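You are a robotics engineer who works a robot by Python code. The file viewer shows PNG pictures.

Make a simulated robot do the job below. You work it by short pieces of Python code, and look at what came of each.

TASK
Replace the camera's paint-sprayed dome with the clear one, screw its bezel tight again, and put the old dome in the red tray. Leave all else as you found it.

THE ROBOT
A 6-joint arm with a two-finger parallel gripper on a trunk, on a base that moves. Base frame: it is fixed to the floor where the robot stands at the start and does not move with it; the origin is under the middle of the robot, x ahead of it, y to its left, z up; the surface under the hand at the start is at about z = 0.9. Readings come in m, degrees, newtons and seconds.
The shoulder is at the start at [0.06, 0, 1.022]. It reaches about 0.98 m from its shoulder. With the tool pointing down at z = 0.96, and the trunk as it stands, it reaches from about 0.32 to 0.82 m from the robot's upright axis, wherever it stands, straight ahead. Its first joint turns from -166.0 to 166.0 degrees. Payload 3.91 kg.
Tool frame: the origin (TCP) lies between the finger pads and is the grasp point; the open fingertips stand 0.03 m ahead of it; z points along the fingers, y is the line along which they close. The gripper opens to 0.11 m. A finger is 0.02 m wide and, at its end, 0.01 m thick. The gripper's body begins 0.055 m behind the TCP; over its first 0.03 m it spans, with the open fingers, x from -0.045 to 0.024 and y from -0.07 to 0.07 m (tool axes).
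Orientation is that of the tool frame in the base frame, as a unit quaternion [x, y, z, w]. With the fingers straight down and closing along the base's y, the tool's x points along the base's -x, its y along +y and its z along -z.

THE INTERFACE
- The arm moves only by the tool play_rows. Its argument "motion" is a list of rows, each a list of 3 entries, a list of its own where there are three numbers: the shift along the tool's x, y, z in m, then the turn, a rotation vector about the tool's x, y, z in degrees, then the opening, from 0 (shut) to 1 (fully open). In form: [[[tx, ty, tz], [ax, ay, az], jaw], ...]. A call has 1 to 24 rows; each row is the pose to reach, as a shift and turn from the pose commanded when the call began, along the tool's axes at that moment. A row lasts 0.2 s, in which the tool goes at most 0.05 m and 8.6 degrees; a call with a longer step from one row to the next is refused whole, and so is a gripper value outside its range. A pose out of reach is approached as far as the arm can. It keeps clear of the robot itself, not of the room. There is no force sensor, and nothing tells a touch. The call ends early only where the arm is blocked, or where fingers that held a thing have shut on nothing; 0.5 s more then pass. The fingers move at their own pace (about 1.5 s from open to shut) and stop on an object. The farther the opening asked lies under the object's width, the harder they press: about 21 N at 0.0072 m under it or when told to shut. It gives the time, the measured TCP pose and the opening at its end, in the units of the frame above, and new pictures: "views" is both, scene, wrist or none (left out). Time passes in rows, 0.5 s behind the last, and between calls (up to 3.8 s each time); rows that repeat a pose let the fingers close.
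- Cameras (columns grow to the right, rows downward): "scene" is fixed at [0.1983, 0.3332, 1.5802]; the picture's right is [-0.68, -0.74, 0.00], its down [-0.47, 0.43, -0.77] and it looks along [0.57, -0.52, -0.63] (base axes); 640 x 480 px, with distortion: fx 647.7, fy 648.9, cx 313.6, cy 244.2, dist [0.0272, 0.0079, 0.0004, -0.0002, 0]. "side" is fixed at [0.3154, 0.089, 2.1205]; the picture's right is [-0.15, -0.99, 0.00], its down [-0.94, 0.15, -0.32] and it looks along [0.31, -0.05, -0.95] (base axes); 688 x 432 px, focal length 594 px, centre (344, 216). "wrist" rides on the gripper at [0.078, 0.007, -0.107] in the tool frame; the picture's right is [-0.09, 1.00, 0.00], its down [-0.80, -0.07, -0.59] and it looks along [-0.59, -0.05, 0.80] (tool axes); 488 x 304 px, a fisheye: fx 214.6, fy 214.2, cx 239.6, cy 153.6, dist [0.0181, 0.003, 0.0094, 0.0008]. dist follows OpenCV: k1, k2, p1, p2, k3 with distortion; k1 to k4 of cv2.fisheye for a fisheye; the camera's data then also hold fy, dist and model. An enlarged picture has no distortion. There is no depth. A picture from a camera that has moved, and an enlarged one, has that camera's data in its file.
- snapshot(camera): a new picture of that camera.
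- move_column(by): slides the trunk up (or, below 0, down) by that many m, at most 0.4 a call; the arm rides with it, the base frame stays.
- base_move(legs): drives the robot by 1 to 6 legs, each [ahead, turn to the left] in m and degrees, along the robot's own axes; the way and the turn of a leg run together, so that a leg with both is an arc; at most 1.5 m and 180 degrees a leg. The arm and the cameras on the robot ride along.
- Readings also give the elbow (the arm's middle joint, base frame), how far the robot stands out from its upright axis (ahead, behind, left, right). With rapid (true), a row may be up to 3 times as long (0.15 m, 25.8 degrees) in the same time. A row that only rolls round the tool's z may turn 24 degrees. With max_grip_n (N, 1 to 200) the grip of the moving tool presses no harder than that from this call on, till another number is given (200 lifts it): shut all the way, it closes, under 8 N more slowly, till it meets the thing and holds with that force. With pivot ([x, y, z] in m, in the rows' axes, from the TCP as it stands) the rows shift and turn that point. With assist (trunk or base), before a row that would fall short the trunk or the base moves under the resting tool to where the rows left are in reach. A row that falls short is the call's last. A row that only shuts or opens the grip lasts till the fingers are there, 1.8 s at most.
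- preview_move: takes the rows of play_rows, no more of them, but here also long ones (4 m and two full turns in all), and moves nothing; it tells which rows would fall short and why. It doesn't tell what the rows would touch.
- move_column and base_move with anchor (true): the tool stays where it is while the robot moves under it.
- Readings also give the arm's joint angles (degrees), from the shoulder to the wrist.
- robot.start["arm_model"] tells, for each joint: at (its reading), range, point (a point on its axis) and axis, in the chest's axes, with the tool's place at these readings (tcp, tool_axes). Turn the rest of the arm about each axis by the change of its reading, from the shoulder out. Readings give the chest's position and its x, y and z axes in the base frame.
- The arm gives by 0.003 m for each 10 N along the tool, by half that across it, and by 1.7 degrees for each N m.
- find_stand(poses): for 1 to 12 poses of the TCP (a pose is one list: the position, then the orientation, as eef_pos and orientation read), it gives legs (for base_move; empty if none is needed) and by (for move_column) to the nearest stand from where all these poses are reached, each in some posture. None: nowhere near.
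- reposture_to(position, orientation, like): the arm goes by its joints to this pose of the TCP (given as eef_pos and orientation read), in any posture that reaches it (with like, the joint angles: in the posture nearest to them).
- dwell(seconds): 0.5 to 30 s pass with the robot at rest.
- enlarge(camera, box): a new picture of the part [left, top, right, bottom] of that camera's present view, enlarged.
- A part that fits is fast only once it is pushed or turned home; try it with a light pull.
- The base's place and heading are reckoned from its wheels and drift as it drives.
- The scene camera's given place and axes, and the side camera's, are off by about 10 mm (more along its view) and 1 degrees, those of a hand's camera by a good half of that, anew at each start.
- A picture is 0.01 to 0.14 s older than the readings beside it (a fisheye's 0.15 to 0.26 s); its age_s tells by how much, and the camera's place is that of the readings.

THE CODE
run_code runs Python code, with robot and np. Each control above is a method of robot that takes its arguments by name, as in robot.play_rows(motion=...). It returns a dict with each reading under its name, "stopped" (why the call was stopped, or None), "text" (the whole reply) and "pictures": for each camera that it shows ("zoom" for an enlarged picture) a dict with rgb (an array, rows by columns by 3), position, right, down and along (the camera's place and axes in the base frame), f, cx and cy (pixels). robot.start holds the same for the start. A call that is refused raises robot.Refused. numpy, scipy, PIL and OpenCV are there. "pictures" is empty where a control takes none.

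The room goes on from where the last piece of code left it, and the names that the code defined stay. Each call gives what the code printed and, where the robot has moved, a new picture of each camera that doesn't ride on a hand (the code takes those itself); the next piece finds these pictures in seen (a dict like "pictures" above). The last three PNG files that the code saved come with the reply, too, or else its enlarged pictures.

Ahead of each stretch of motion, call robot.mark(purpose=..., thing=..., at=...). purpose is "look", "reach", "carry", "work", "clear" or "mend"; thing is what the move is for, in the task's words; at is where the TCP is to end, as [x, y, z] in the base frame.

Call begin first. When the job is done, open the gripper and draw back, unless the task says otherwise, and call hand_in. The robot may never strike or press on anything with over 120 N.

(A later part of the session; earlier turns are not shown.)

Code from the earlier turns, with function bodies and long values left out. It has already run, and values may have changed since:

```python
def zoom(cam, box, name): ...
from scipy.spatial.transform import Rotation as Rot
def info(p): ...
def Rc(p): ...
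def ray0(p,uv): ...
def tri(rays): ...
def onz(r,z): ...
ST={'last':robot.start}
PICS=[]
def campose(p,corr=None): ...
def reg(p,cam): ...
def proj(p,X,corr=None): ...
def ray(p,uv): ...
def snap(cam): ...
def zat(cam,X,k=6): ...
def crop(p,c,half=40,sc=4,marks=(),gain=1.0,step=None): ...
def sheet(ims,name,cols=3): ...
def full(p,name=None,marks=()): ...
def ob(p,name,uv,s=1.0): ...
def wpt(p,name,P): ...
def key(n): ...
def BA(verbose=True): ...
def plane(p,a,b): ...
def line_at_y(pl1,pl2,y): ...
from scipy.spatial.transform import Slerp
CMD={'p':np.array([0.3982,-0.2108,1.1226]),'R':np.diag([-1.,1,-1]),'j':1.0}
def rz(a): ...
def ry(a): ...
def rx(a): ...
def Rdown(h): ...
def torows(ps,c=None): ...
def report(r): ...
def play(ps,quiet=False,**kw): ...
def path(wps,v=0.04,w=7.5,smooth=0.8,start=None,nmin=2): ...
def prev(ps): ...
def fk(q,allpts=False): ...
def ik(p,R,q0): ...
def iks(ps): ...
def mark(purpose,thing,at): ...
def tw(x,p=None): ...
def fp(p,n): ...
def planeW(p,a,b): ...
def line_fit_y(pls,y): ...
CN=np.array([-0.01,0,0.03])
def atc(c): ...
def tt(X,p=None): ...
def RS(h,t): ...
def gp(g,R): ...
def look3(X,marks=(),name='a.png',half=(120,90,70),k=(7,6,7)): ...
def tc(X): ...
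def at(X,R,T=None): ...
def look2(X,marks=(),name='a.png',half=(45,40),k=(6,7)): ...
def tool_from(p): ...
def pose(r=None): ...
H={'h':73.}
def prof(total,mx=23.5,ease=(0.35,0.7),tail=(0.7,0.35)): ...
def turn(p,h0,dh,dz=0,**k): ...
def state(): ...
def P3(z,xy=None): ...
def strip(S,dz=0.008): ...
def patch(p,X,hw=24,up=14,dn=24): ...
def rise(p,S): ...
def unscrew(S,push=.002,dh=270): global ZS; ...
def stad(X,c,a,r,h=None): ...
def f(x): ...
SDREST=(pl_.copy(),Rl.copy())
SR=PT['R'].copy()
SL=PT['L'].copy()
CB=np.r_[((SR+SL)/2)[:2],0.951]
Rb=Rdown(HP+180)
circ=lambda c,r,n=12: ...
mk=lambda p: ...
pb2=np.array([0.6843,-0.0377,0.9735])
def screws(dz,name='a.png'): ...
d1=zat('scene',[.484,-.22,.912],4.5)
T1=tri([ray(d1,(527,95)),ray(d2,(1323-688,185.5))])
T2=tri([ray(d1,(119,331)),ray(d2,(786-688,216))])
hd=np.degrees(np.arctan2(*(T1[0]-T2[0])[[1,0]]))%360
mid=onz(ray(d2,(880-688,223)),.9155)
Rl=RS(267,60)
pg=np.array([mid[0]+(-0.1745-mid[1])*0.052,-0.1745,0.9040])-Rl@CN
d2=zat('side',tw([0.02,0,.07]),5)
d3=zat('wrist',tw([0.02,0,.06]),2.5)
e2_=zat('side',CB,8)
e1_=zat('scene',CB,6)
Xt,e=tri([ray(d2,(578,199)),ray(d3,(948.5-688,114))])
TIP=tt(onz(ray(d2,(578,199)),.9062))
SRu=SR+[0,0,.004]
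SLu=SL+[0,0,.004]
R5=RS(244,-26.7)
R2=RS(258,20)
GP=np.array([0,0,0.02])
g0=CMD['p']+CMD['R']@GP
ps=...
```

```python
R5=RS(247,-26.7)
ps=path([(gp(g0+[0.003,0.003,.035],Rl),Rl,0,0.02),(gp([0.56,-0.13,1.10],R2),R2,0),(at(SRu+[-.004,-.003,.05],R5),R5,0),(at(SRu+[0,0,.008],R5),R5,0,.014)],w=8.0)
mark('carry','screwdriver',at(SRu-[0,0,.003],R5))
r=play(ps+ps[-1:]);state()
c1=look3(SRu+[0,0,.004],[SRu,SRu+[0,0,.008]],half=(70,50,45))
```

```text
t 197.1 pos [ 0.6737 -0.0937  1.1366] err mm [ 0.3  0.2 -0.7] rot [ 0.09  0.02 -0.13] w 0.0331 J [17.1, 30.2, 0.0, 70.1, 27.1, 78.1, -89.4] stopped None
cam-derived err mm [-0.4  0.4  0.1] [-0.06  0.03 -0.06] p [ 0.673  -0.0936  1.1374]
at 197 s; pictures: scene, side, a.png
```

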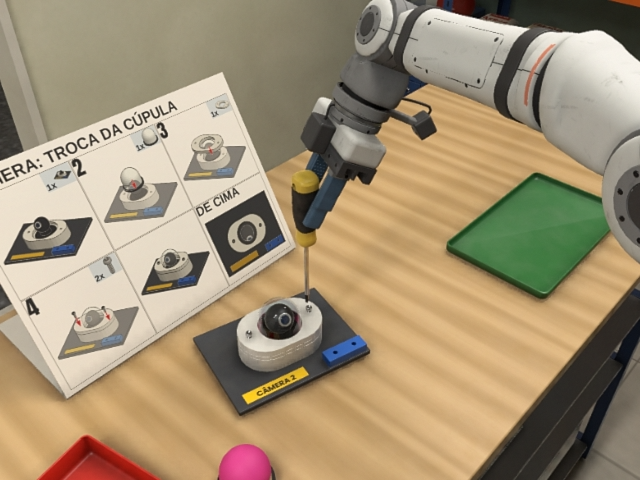

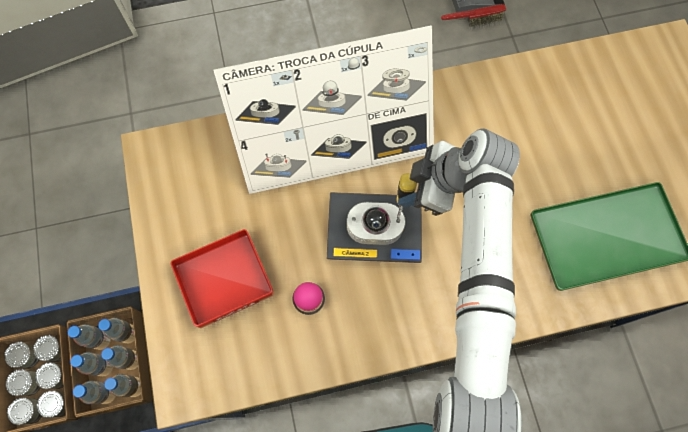

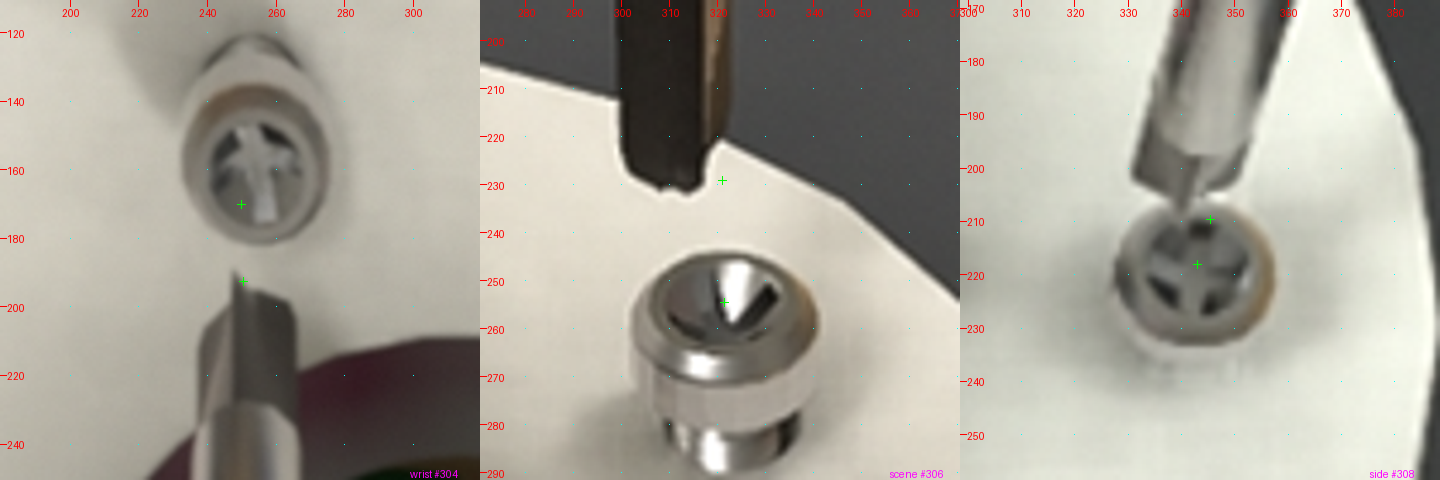

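```python
Xt,e=tri([ray(c1[1],(310.7,230)),ray(c1[2],(340,205))]);print((Xt-SRu)*1000,e)
Xs=tri([ray(c1[0],(254,161.5)),ray(c1[1],(321.3,254.7))])[0];Xw=tri([ray(c1[0],(251,195)),ray(c1[1],(310.7,230))])[0];print((Xw-Xs)*1000)
Xt=SRu+((Xt-SRu)+(Xw-Xs))/2
TIP=tc(Xt)
r=play([(at(SRu+[0,0,z],R5),R5,0) for z in(.0045,.002,-.001,-.0033,-.0035)]);state()
c1=look3(SRu,[SRu],half=(60,45,40))
```

```text
[2.0422 1.2123 7.0812] [0.09, 0.09]
[1.7937 1.6037 7.613 ]
t 198.2 pos [ 0.6731 -0.0954  1.126 ] err mm [ 1.7 -0.1 -0.5] rot [-0.06  0.05 -0.14] w 0.0331 J [17.3, 30.1, 0.0, 71.7, 27.3, 76.8, -90.3] stopped None
cam-derived err mm [ 2.  -0.6  0.2] [-0.07 -0.07 -0.  ] p [ 0.6734 -0.0959  1.1267]
at 198 s; pictures: scene, side, a.png
```

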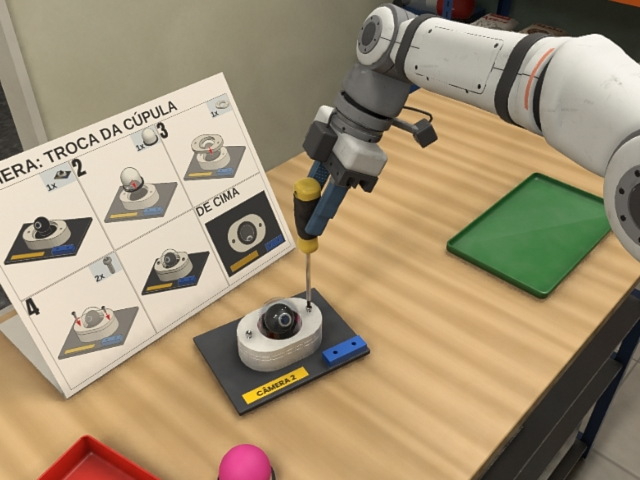

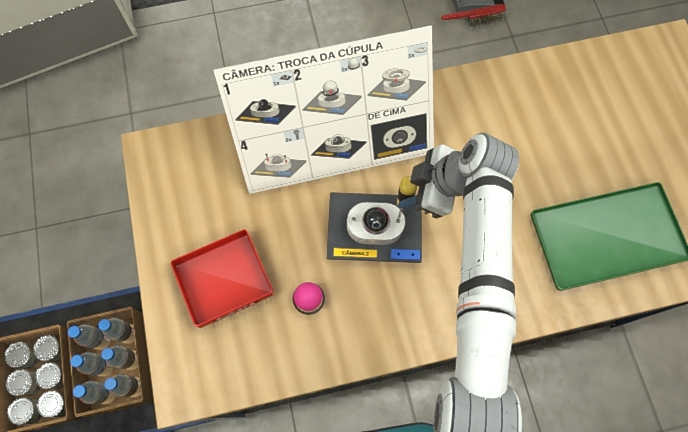

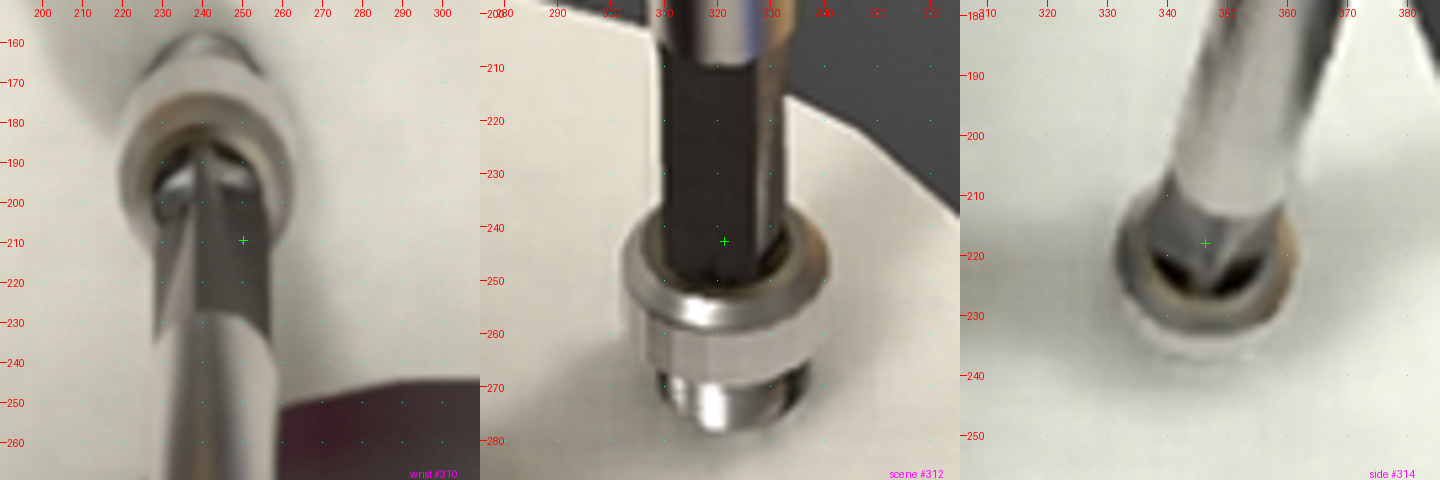

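```python
g0=CMD['p']+CMD['R']@GP;print(g0-SRu)
R6=Rdown(251)
g1_=np.r_[0.6751,-0.0830,g0[2]-0.004]
sl=Slerp([0,1],Rot.from_matrix([CMD['R'],R6]))
S=[.04,.14,.29,.45,.61,.76,.89,.97,1,1]
sw=[(gp(g0+(g1_-g0)*s-[0,0,.0012*np.sin(np.pi*min(1,s)**.5)],sl(s).as_matrix()),sl(s).as_matrix(),0) for s in S]
mark('work','screwdriver',sw[-1][0])
r=play([(CMD['p']-[0,0,.0005],CMD['R'],0)]+sw,max_grip_n=3);state()
c1=look3(SRu,[SRu],half=(60,45,40))
d1=zat('scene',tw([0,0,.02]),4);d3=zat('wrist',tw([0.0,0,.03]),3)
sheet([full(d1,marks=[proj(d1,tw([0,0,z])) for z in(-.03,0,.03,.06,.09)]),full(d3,marks=[proj(d3,tw([0,0,z])) for z in(-.03,0,.03,.06,.09,.17)])],'c.png',3)
```

```text
[-0.0002 -0.0047  0.1499]
t 200.7 pos [ 0.6744 -0.0827  1.125 ] err mm [-0.7  0.3  0.4] rot [ 0.16 -0.03 -0.06] w 0.0325 J [7.8, 32.9, 0.0, 64.0, 0.2, 83.1, -78.7] stopped None
cam-derived err mm [0.  0.4 0.3] [ 0.26 -0.08 -0.12] p [ 0.6751 -0.0826  1.1249]
at 201 s; pictures: scene, side, a.png, c.png
```

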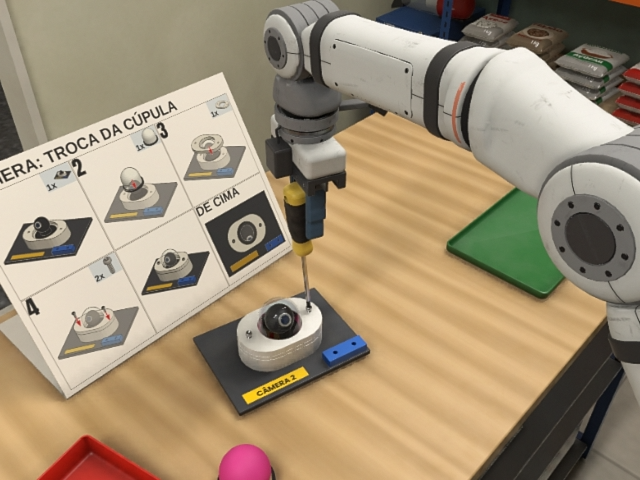

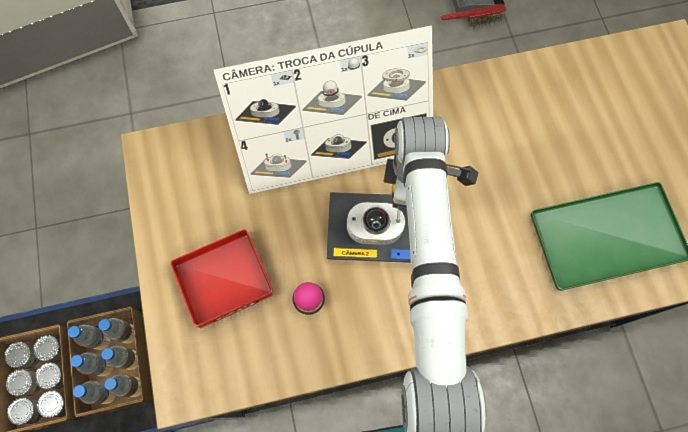

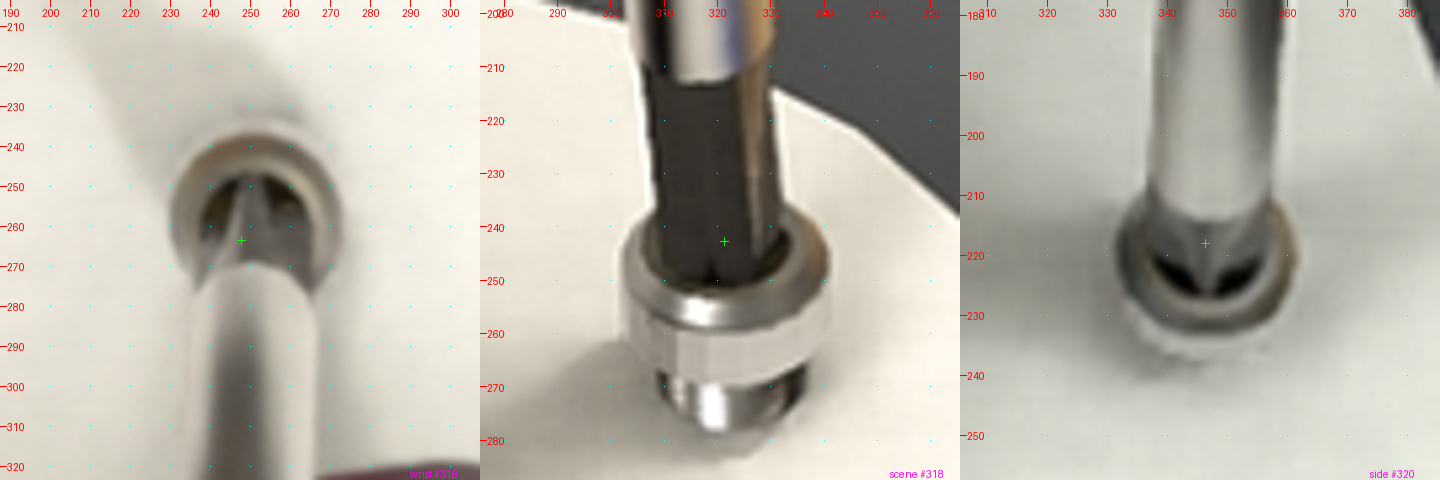

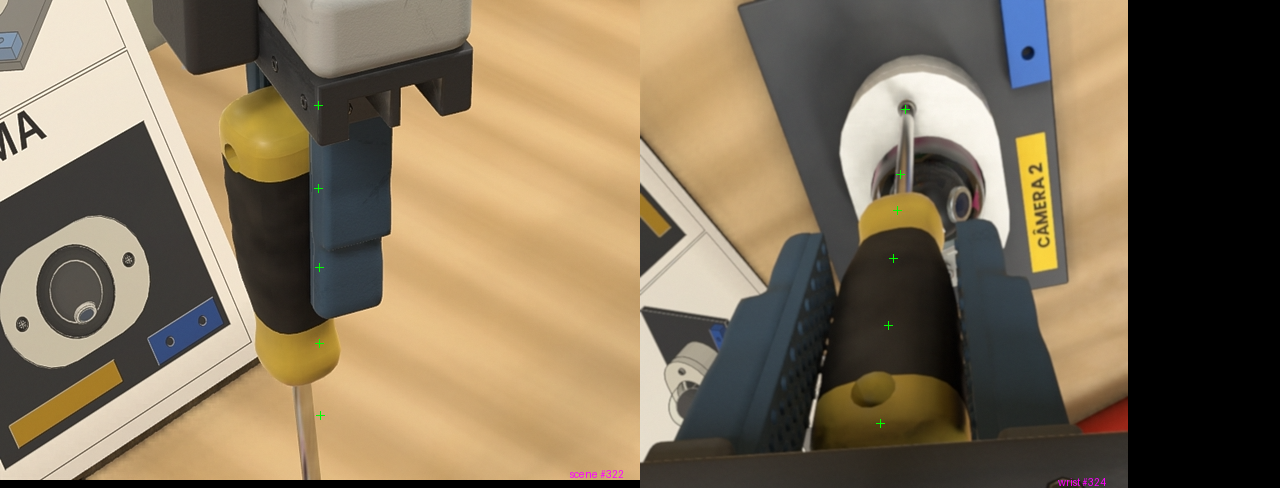

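```python
tp,tR=pose()
def onplane_y(p,uv,y=0):
    o,d=ray(p,uv);o=p['tR'].T@(o-p['tp']);d=p['tR'].T@d;return o+d*(y-o[1])/d[1]
for uv in [(311,478),(303.5,388),(298,350),(272,135)]: print(onplane_y(d1,uv))
o=PICS[102]
for uv in [(334,478),(337.5,388),(340,350)]: print('first',onplane_y(o,uv))
e=zat('scene',tw([-.01,0,.01]),7);sheet([crop(e,(320,240),240,1.5,[proj(e,tw([-.01,y,z])) for y in(.016,) for z in(-.03,-.015,0,.015,.03)],1.8)],'a.png')
```

```text
[-0.0035  0.      0.1158]
[-0.0058  0.      0.0765]
[-0.0075  0.      0.0603]
[-0.0149  0.     -0.0235]
first [-0.0016  0.      0.1174]
first [-0.0032  0.      0.0794]
first [-0.0042  0.      0.064 ]
at 201 s; pictures: a.png
```

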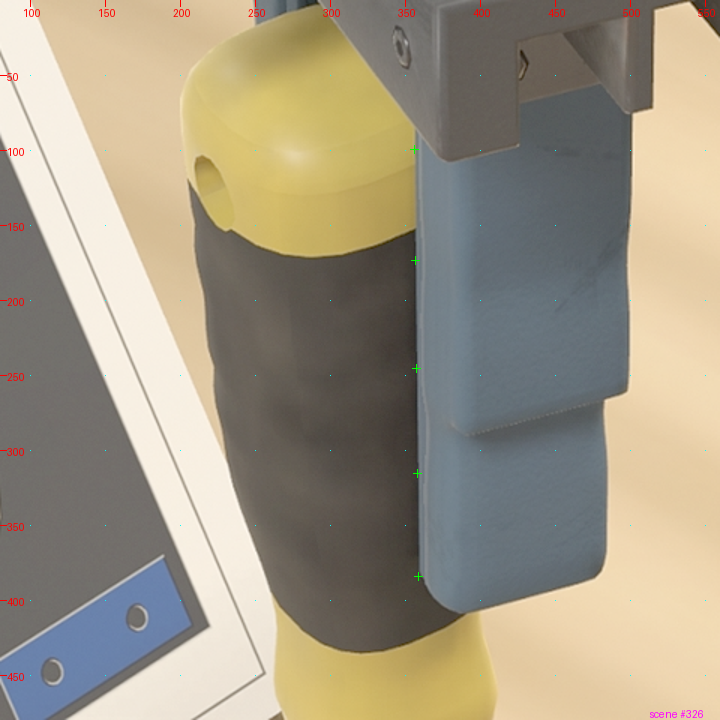

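```python
GP=np.array([-0.0115,0,-0.002]);g0=CMD['p']+CMD['R']@GP
gA=np.r_[0.6751,-0.0830,g0[2]-0.003]
ps=[]
for s in(.06,.2,.4,.6,.8,.94,1):
    R=RS(251,18*s);ps.append((gp(g0+(gA-g0)*s-[0,0,.001*min(1,3*s)],R),R,0))
for z in(.003,.007,.010,.0105): ps.append((ps[6][0]-[0,0,z],ps[6][1],0))
mark('mend','screwdriver',ps[-1][0])
r=play(ps);state()
c1=look3(SRu,[SRu],half=(60,45,40))
d1=zat('scene',tw([0,0,.02]),4);d3=zat('wrist',tw([0.0,0,.03]),3)
sheet([full(d1,marks=[proj(d1,tw([0,0,z])) for z in(-.03,0,.03,.06,.09)]),full(d3,marks=[proj(d3,tw([0,0,z])) for z in(-.03,0,.03,.06,.09,.17)])],'c.png',3)
```

```text
t 203.1 pos [ 0.6719 -0.0928  1.1147] err mm [0.6 1.1 0.9] rot [ 0.26 -0.02 -0.12] w 0.0321 J [3.1, 35.3, 0.0, 63.1, -17.1, 86.9, -72.2] stopped None
cam-derived err mm [-1.   1.4  0.5] [ 0.18  0.08 -0.01] p [ 0.6704 -0.0926  1.1142]
at 203 s; pictures: scene, side, a.png, c.png
```

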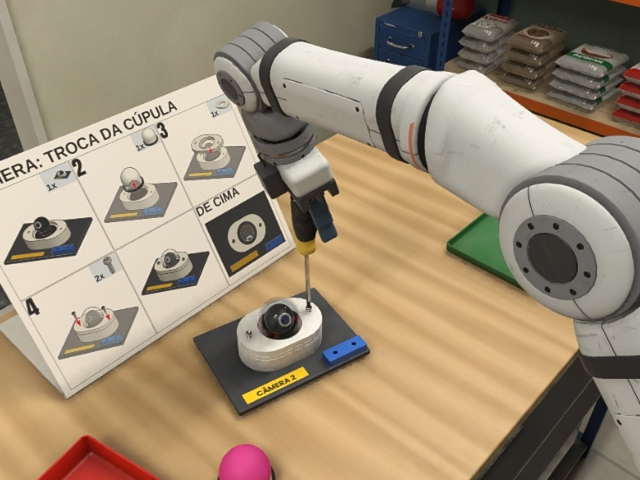

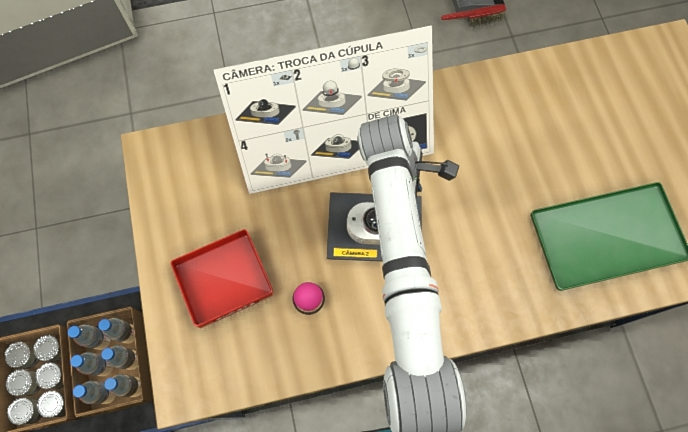

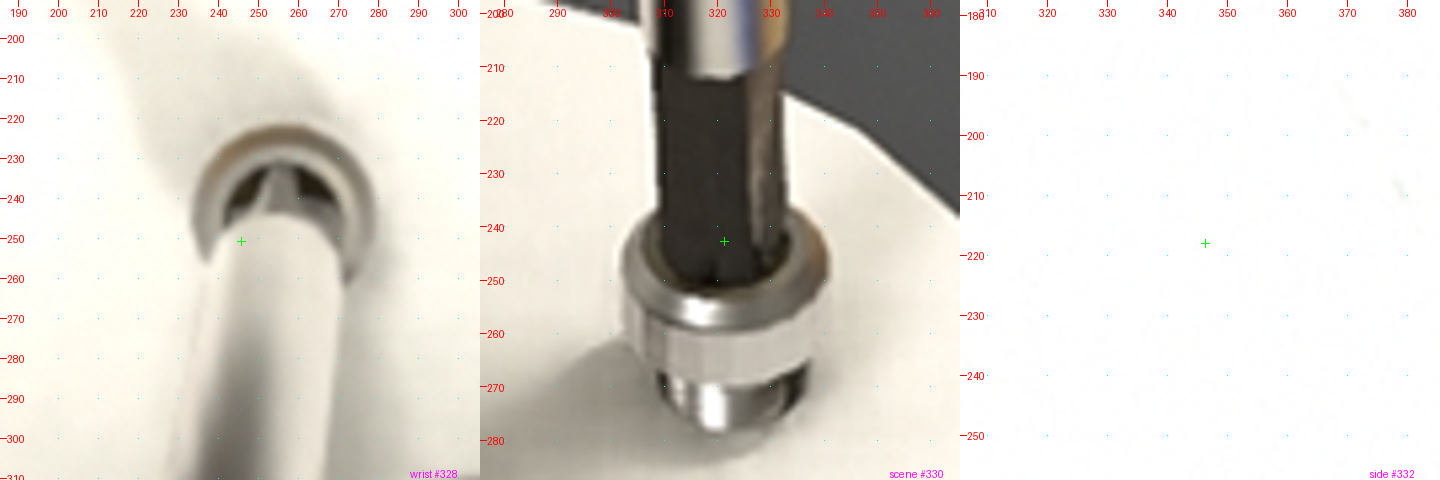

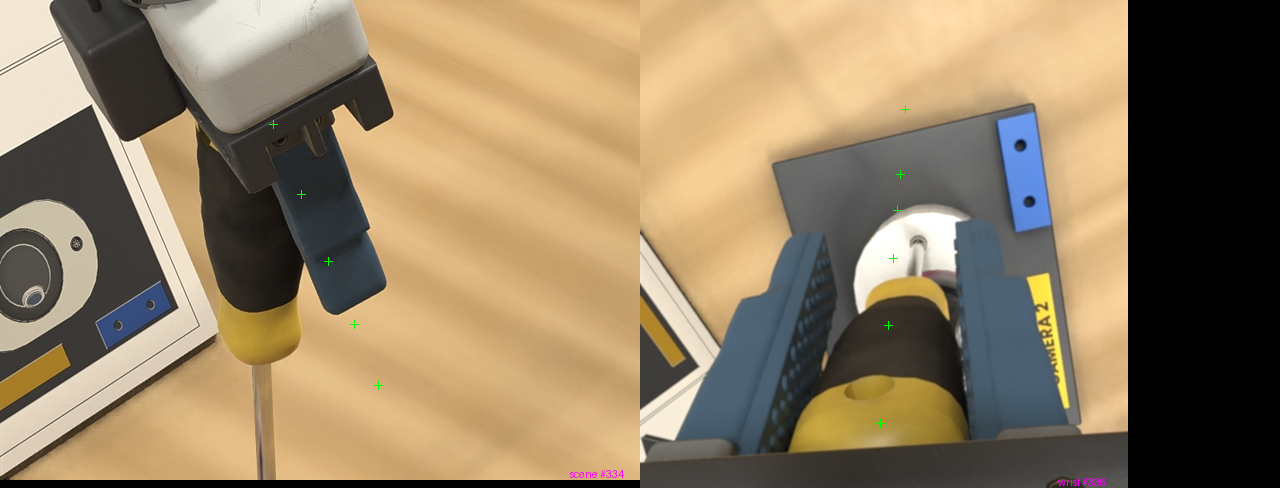

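```python
pts=np.array([onplane_y(d1,uv) for uv in [(266,478),(261.5,366),(259,325),(253,250)]]+[tt(SRu-[0,0,.004])]);print(pts)
k=np.polyfit(pts[:,2],pts[:,0],1);print(k,[ (z,round(np.polyval(k,z),4)) for z in(-.03,-.015,0,.015)])
print(tri([ray(d3,(870-640,388)),(tw([0,-.002,-.027]),pose()[1][:,0])]), onplane_y(d1,(253,250)))
```

```text
[[-0.0468  0.      0.1022]
 [-0.0329  0.      0.0558]
 [-0.0283  0.      0.0395]
 [-0.0206  0.      0.0104]
 [-0.0596 -0.0016  0.1484]]
[-0.2852 -0.0173] [(-0.03, np.float64(-0.0087)), (-0.015, np.float64(-0.013)), (0, np.float64(-0.0173)), (0.015, np.float64(-0.0216))]
(array([ 0.6728, -0.0907,  1.1417]), [0.35, 0.35]) [-0.0206  0.      0.0104]
at 203 s; pictures: none, as the robot has not moved
```

```python
GP=np.array([-0.0075,0,-0.032]);g0=CMD['p']+CMD['R']@GP
R6=Rdown(251)
gB=np.r_[0.6751,-0.0832,0]+R6@GP;gB[2]=g0[2]
ps=[(CMD['p']-[0,0,.003],CMD['R'],0)]
for s in(.05,.2,.4,.6,.8,.94,1,1):
    R=RS(251,18*(1-s));ps.append((gp(g0+(gB-g0)*s-[0,0,.004+.001*s],R),R,0))
mark('mend','screwdriver',ps[-1][0])
r=play(ps);state()
c1=look3(SRu,[SRu],half=(60,45,40))
d1=zat('scene',tw([0,0,.02]),4);d3=zat('wrist',tw([0.0,0,.03]),3)
sheet([full(d1,marks=[proj(d1,tw([0,0,z])) for z in(-.03,0,.03,.06,.09)]),full(d3,marks=[proj(d3,tw([0,0,z])) for z in(-.03,0,.03,.06,.09,.155)])],'c.png',3)
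```

```text
t 205.0 pos [ 0.6742 -0.0825  1.1049] err mm [-0.9  0.7  0. ] rot [-0.03 -0.16 -0.12] w 0.0319 J [7.7, 32.8, 0.0, 67.2, 0.0, 79.8, -78.5] stopped None
cam-derived err mm [-1.4  1.1  0.4] [ 0.02 -0.17 -0.14] p [ 0.6737 -0.0821  1.1053]
at 205 s; pictures: scene, side, a.png, c.png
```

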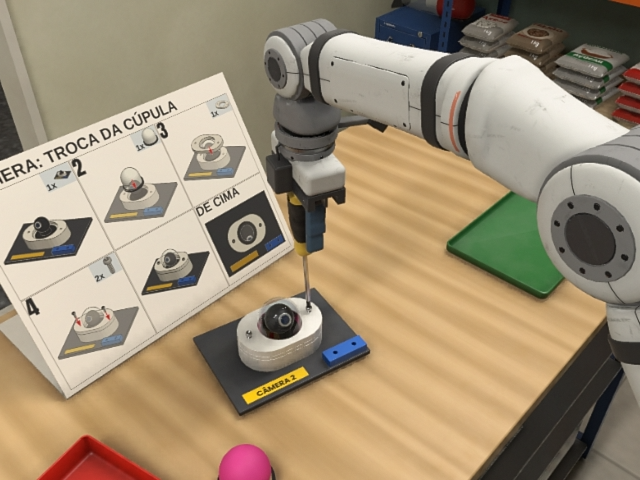

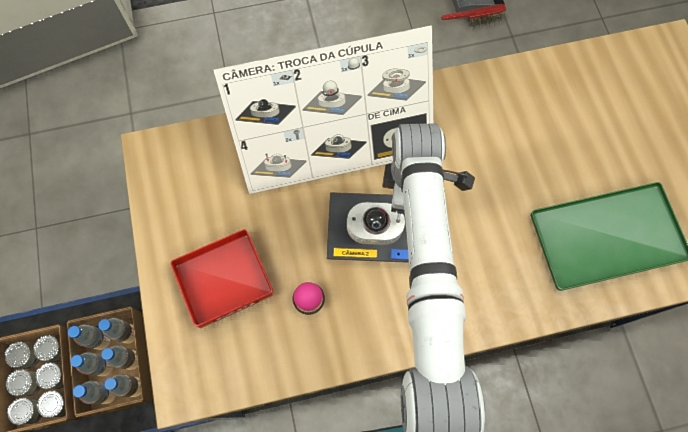

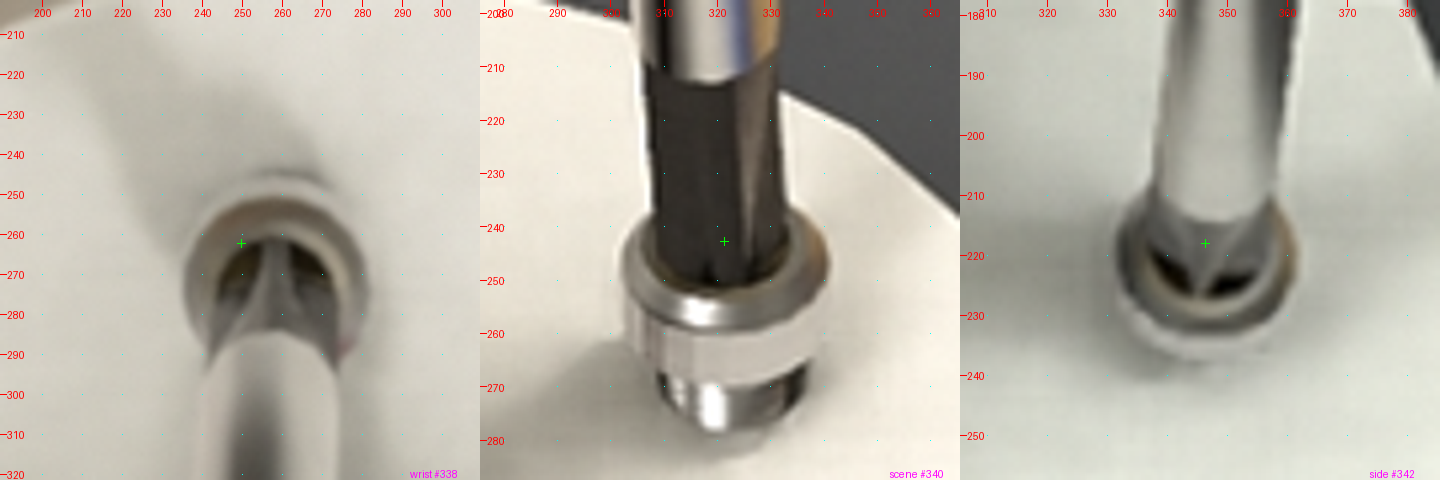

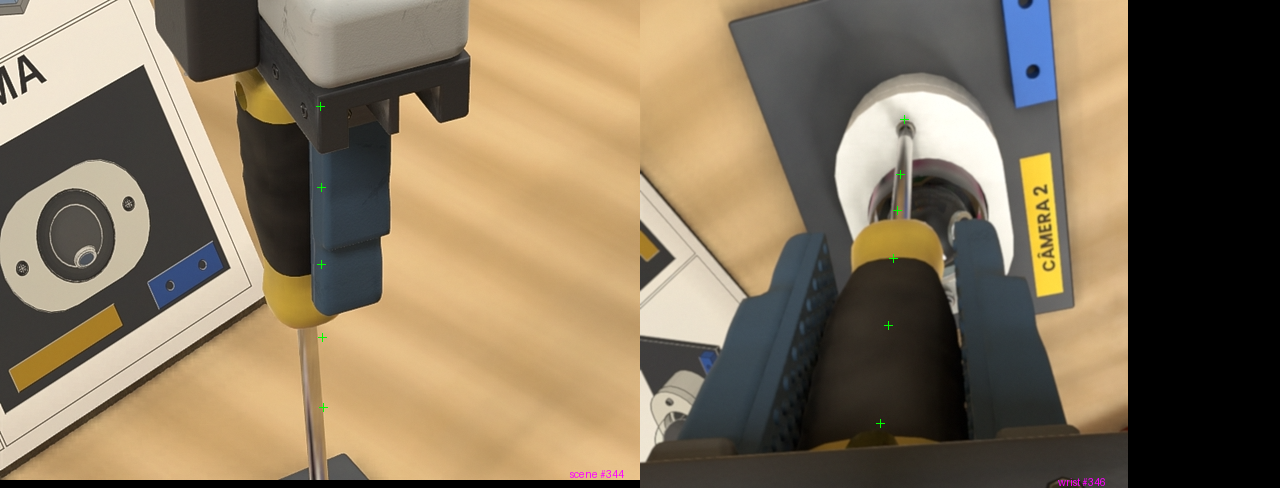

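```python
ZS=1.1050;pxy=np.array([0.6752,-0.0833]);H['h']=251.
TPL0=rise(PICS[66],SR)[0];print(TPL0,rise(c1[1],SR))
mark('work','right bezel screw',P3(ZS-.004))
ps=[(CMD['p'],CMD['R'],0),(P3(ZS-.002),Rdown(251),0)]+turn(P3(ZS-.0022),251,-246,dz=-.00055,ease=(.2,.5,.8),tail=(.6,.2))
ZS-=.00055
ps+=[(P3(ZS+.002),Rdown(5),0),(P3(ZS+.0075),Rdown(5),0)]
r=play(ps,max_grip_n=200);H['h']=5.
i1=strip(SR);print(rise(PICS[-1],SR))
r=play(turn(P3(ZS+.0075),5,270,ease=(.5,),tail=(.6,.2,0.0)));H['h']=275.;state()
c1=look3(SRu,[SRu-[0,0,.0005],SRu+[0,0,.003]],half=(60,45,40))
sheet([i1],'c.png')
```

```text
0.0 (np.float64(3.9), np.float64(0.92))
t 209.0 pos [ 0.6756 -0.0825  1.1123] err mm [0.4 0.8 0.4] rot [ 0.12 -0.11 -0.19] w 0.0314 J [7.7, 32.9, 0.0, 66.0, 0.1, 80.9, 167.4] stopped None
(np.float64(3.35), np.float64(0.95))
t 212.2 pos [ 0.6752 -0.0823  1.1127] err mm [0.  1.  0.8] rot [-0.01  0.16 -0.38] w 0.0314 J [7.7, 33.1, 0.0, 65.7, 0.0, 81.4, -102.4] stopped None
cam-derived err mm [-0.3  0.6 -0.2] [ 0.09  0.31 -0.27] p [ 0.6749 -0.0827  1.1118]
at 212 s; pictures: scene, side, a.png, c.png
```

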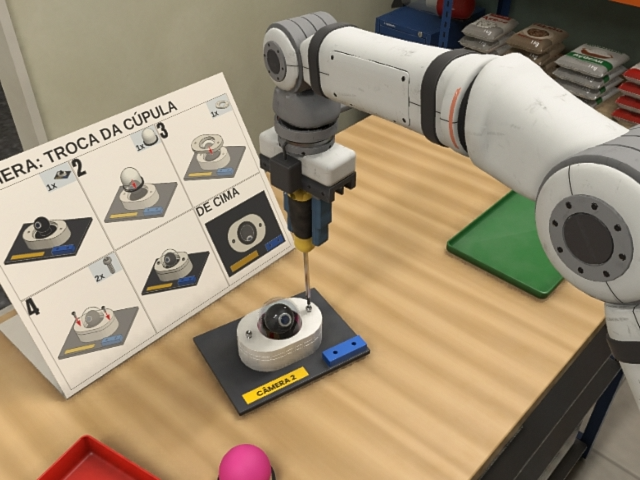

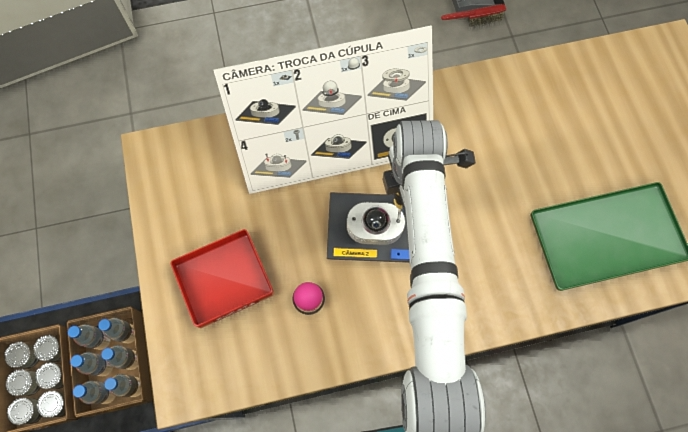

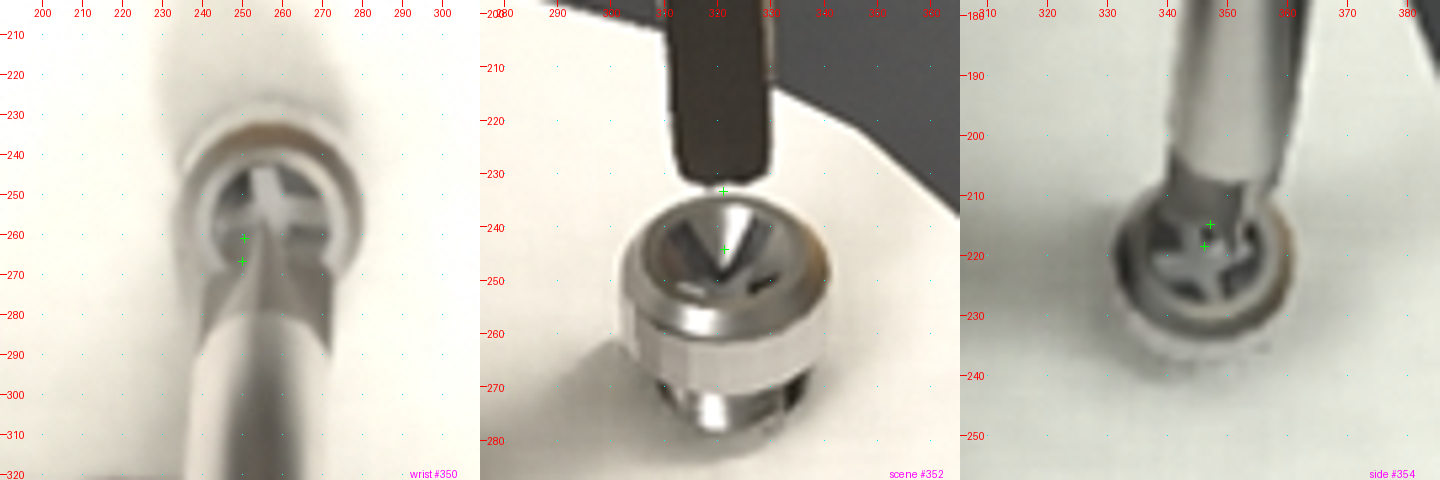

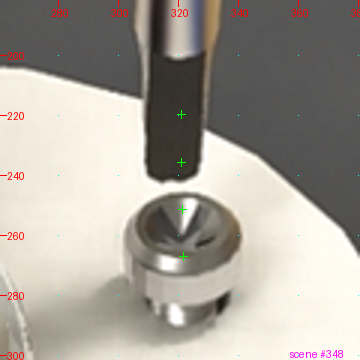

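```python
pxy=pxy+[-0.0003,0.0002]
def screwin(S,dh=270,back=270,push=.002):
    global ZS
    h=H['h'];ps=[]
    if h<100:
        play(turn(P3(ZS+.0072),h,back,ease=(.5,),tail=(.6,.25)),quiet=True);h+=back
    ps+=[(P3(ZS+.002),Rdown(h),0),(P3(ZS-push),Rdown(h),0)]
    dz=.0008*dh/360
    ps+=turn(P3(ZS-push),h,-dh,dz=-dz,ease=(.3,.7),tail=(.6,.2));h-=dh;ZS-=dz
    ps+=[(P3(ZS+.002),Rdown(h),0),(P3(ZS+.0072),Rdown(h),0)]
    play(ps);H['h']=h
    return strip(S)
ims=[];last=3.35
for i in range(5):
    ims.append(screwin(SR));z,c=rise(PICS[-1],SR);print(z,c)
    if abs(last-z-.6)>.25: break
    last=z
sheet(ims,'a.png',5)
```

```text
t 216.1 pos [ 0.6747 -0.0824  1.112 ] err mm [-0.2  0.7  1. ] rot [ 0.01 -0.23 -0.19] w 0.0314 J [7.7, 32.8, 0.0, 66.3, 0.0, 80.7, 167.4] stopped None
2.75 0.95
t 223.2 pos [ 0.6737 -0.0831  1.1108] err mm [-1.2  0.   0.3] rot [ 0.   -0.11  0.04] w 0.0314 J [7.7, 32.9, 0.0, 66.3, 0.0, 80.7, 167.1] stopped None
2.2 0.97
t 230.5 pos [ 0.6743 -0.0821  1.1088] err mm [-0.6  1.  -1.1] rot [ 0.12 -0.11 -0.07] w 0.0314 J [7.6, 32.9, 0.0, 66.3, 0.0, 80.7, 167.5] stopped None
1.65 0.97
t 237.6 pos [ 0.6749 -0.0828  1.1098] err mm [0.  0.3 0.5] rot [ 0.12 -0.22 -0.07] w 0.0314 J [7.7, 32.9, 0.0, 66.5, 0.1, 80.5, 167.4] stopped None
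1.05 0.97
t 244.7 pos [ 0.6748 -0.0825  1.1094] err mm [-0.1  0.6  0.7] rot [ 0.   -0.11  0.16] w 0.0314 J [7.7, 32.9, 0.0, 66.5, 0.0, 80.4, 167.2] stopped None
0.45 0.96
at 245 s; pictures: scene, side, a.png
```

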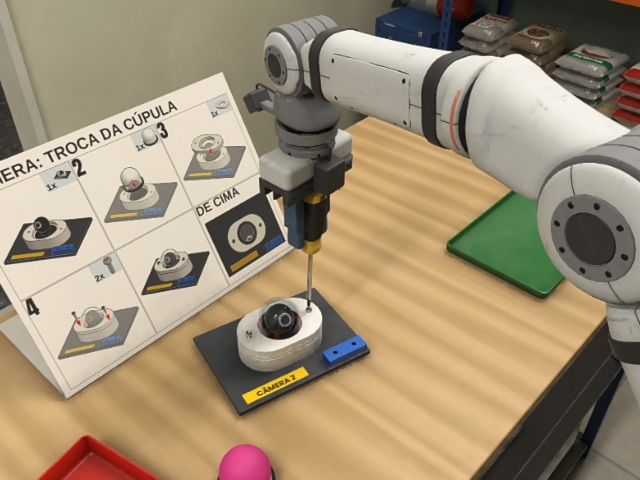

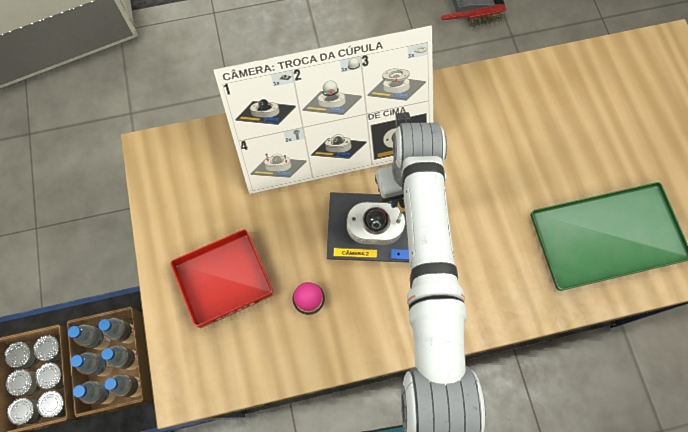

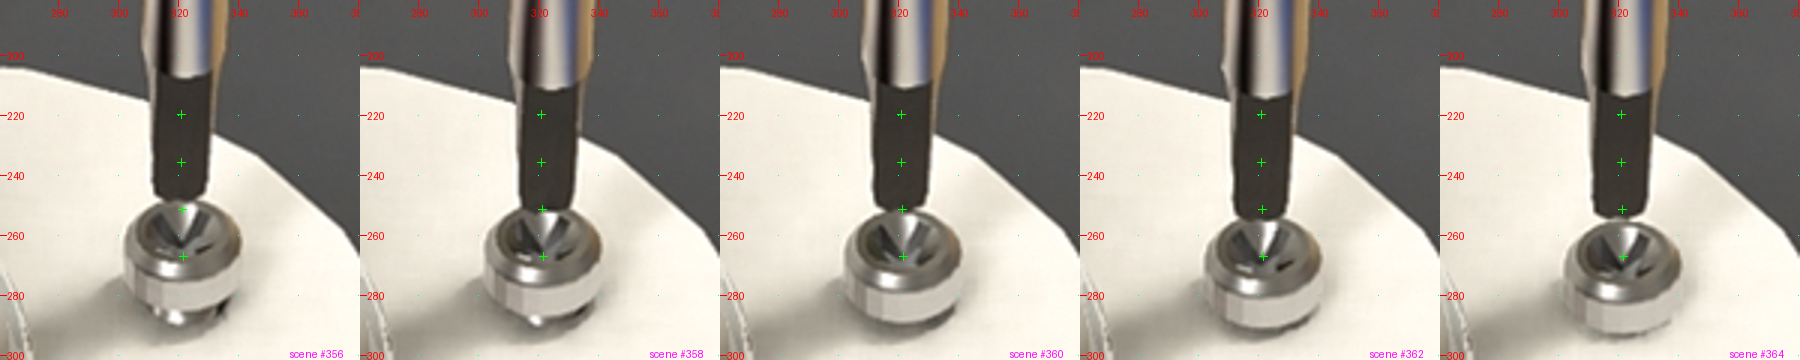

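```python
def tview(S):
    a=zat('wrist',tw([0,0,.151]),7);b=zat('scene',S,6);c=zat('side',S,7);d=zat('wrist',tw([0,0,.02]),3)
    return [crop(a,proj(a,tw([0,0,.151])),45,3.8),crop(b,proj(b,S)-[0,5],45,3.8,[proj(b,S)]),crop(c,proj(c,S),30,5.7),full(d).resize((342,342))],rise(b,S)
play(turn(P3(ZS+.0072),5,270,ease=(.5,),tail=(.6,.25)),quiet=True)
ps=[(P3(ZS+.002),Rdown(275),0),(P3(ZS-.002),Rdown(275),0)]+turn(P3(ZS-.003),275,-175,dz=-.002,ease=(.3,.7),tail=(.6,.3,.1,0))
r=play(ps);H['h']=100.;state();v1,z=tview(SR);print(z)
def nudge(dh,S,dz=0):
    h=H['h'];p=CMD['p']+[0,0,dz];play([(p,Rdown(h-dh*s),0) for s in(.35,.75,1,1)]);H['h']=h-dh;state();v,z=tview(S);print(H['h'],z);return v
v2=nudge(15,SR)
sheet(v1+v2,'a.png',4)
```

```text
t 250.9 pos [ 0.6744 -0.0844  1.1012] err mm [-0.5 -1.3  4.7] rot [ 0.18 -0.15  0.3 ] w 0.0314 J [7.8, 33.0, 0.0, 67.6, 0.2, 79.3, 71.9] stopped None
cam-derived err mm [-1.  -1.4  4.4] [ 0.2  -0.21  0.2 ] p [ 0.6739 -0.0845  1.1008]
(np.float64(0.05), np.float64(0.95))
t 251.9 pos [ 0.6739 -0.0826  1.1012] err mm [-1.   0.5  4.7] rot [-0.1  -0.4   0.38] w 0.0314 J [7.7, 32.8, 0.0, 67.9, 0.0, 78.9, 87.0] stopped None
cam-derived err mm [-1.9 -0.5  6. ] [-0.12 -0.4   0.34] p [ 0.673  -0.0836  1.1024]
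85.0 (np.float64(0.0), np.float64(0.95))
at 252 s; pictures: scene, side, a.png
```

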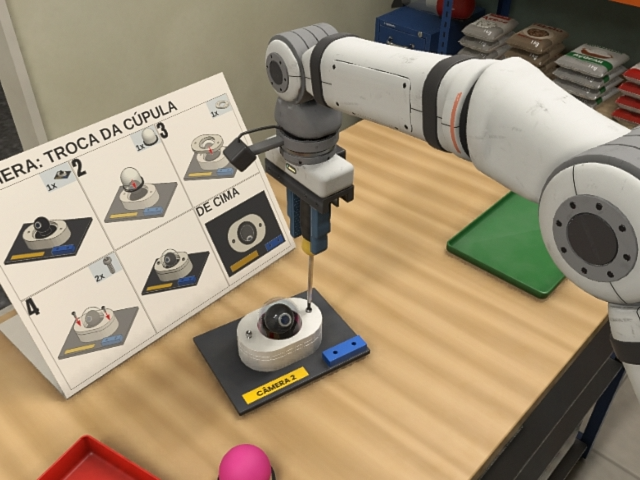

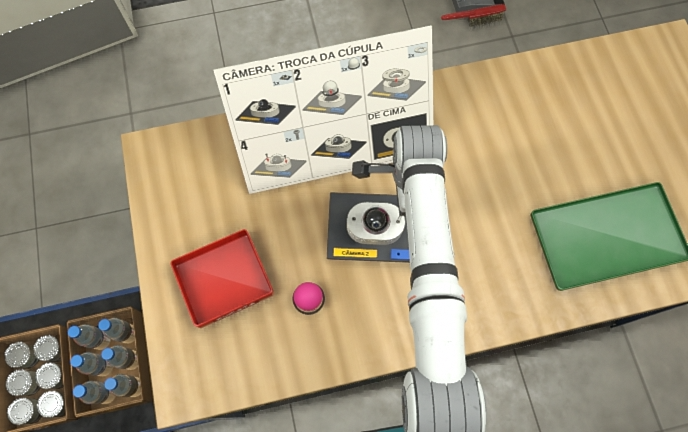

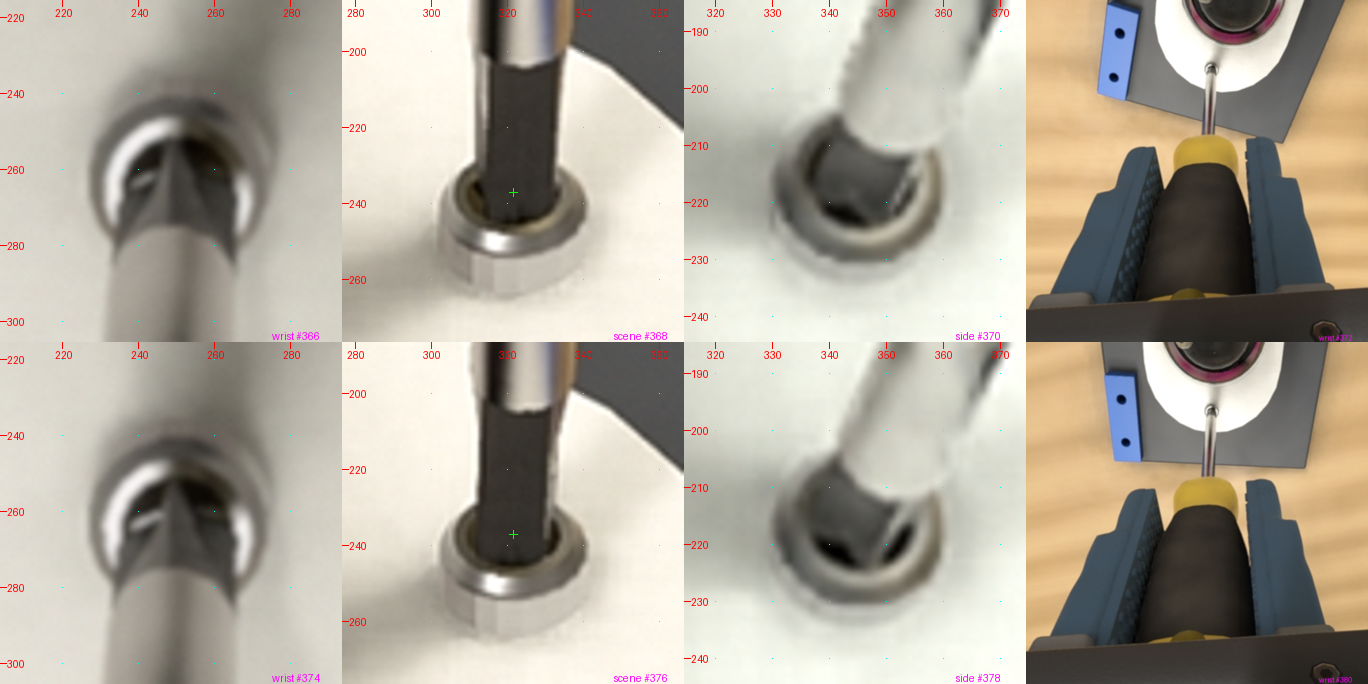

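```python
V=[]
for i in range(2):
    V+=nudge(11,SR)
    if ST['last']['width']>0.0319: break
sheet(v2+V,'a.png',4)
```

```text
t 253.0 pos [ 0.6737 -0.082   1.1008] err mm [-1.2  1.1  4.3] rot [-0.25 -0.05  0.15] w 0.0314 J [7.6, 33.0, 0.0, 67.6, -0.1, 79.3, 98.2] stopped None
cam-derived err mm [-1.5  0.3  4.6] [-0.15 -0.12  0.21] p [ 0.6734 -0.0828  1.1011]
74.0 (np.float64(0.0), np.float64(0.94))
t 253.8 pos [ 0.6744 -0.0829  1.1012] err mm [-0.5  0.2  4.7] rot [ 0.12 -0.2   0.44] w 0.0314 J [7.7, 33.0, 0.0, 67.7, 0.1, 79.1, 108.8] stopped None
cam-derived err mm [-1.4  1.6  6.4] [ 0.04 -0.35  0.41] p [ 0.6735 -0.0815  1.1028]
63.0 (np.float64(0.0), np.float64(0.95))
at 254 s; pictures: scene, side, a.png
```

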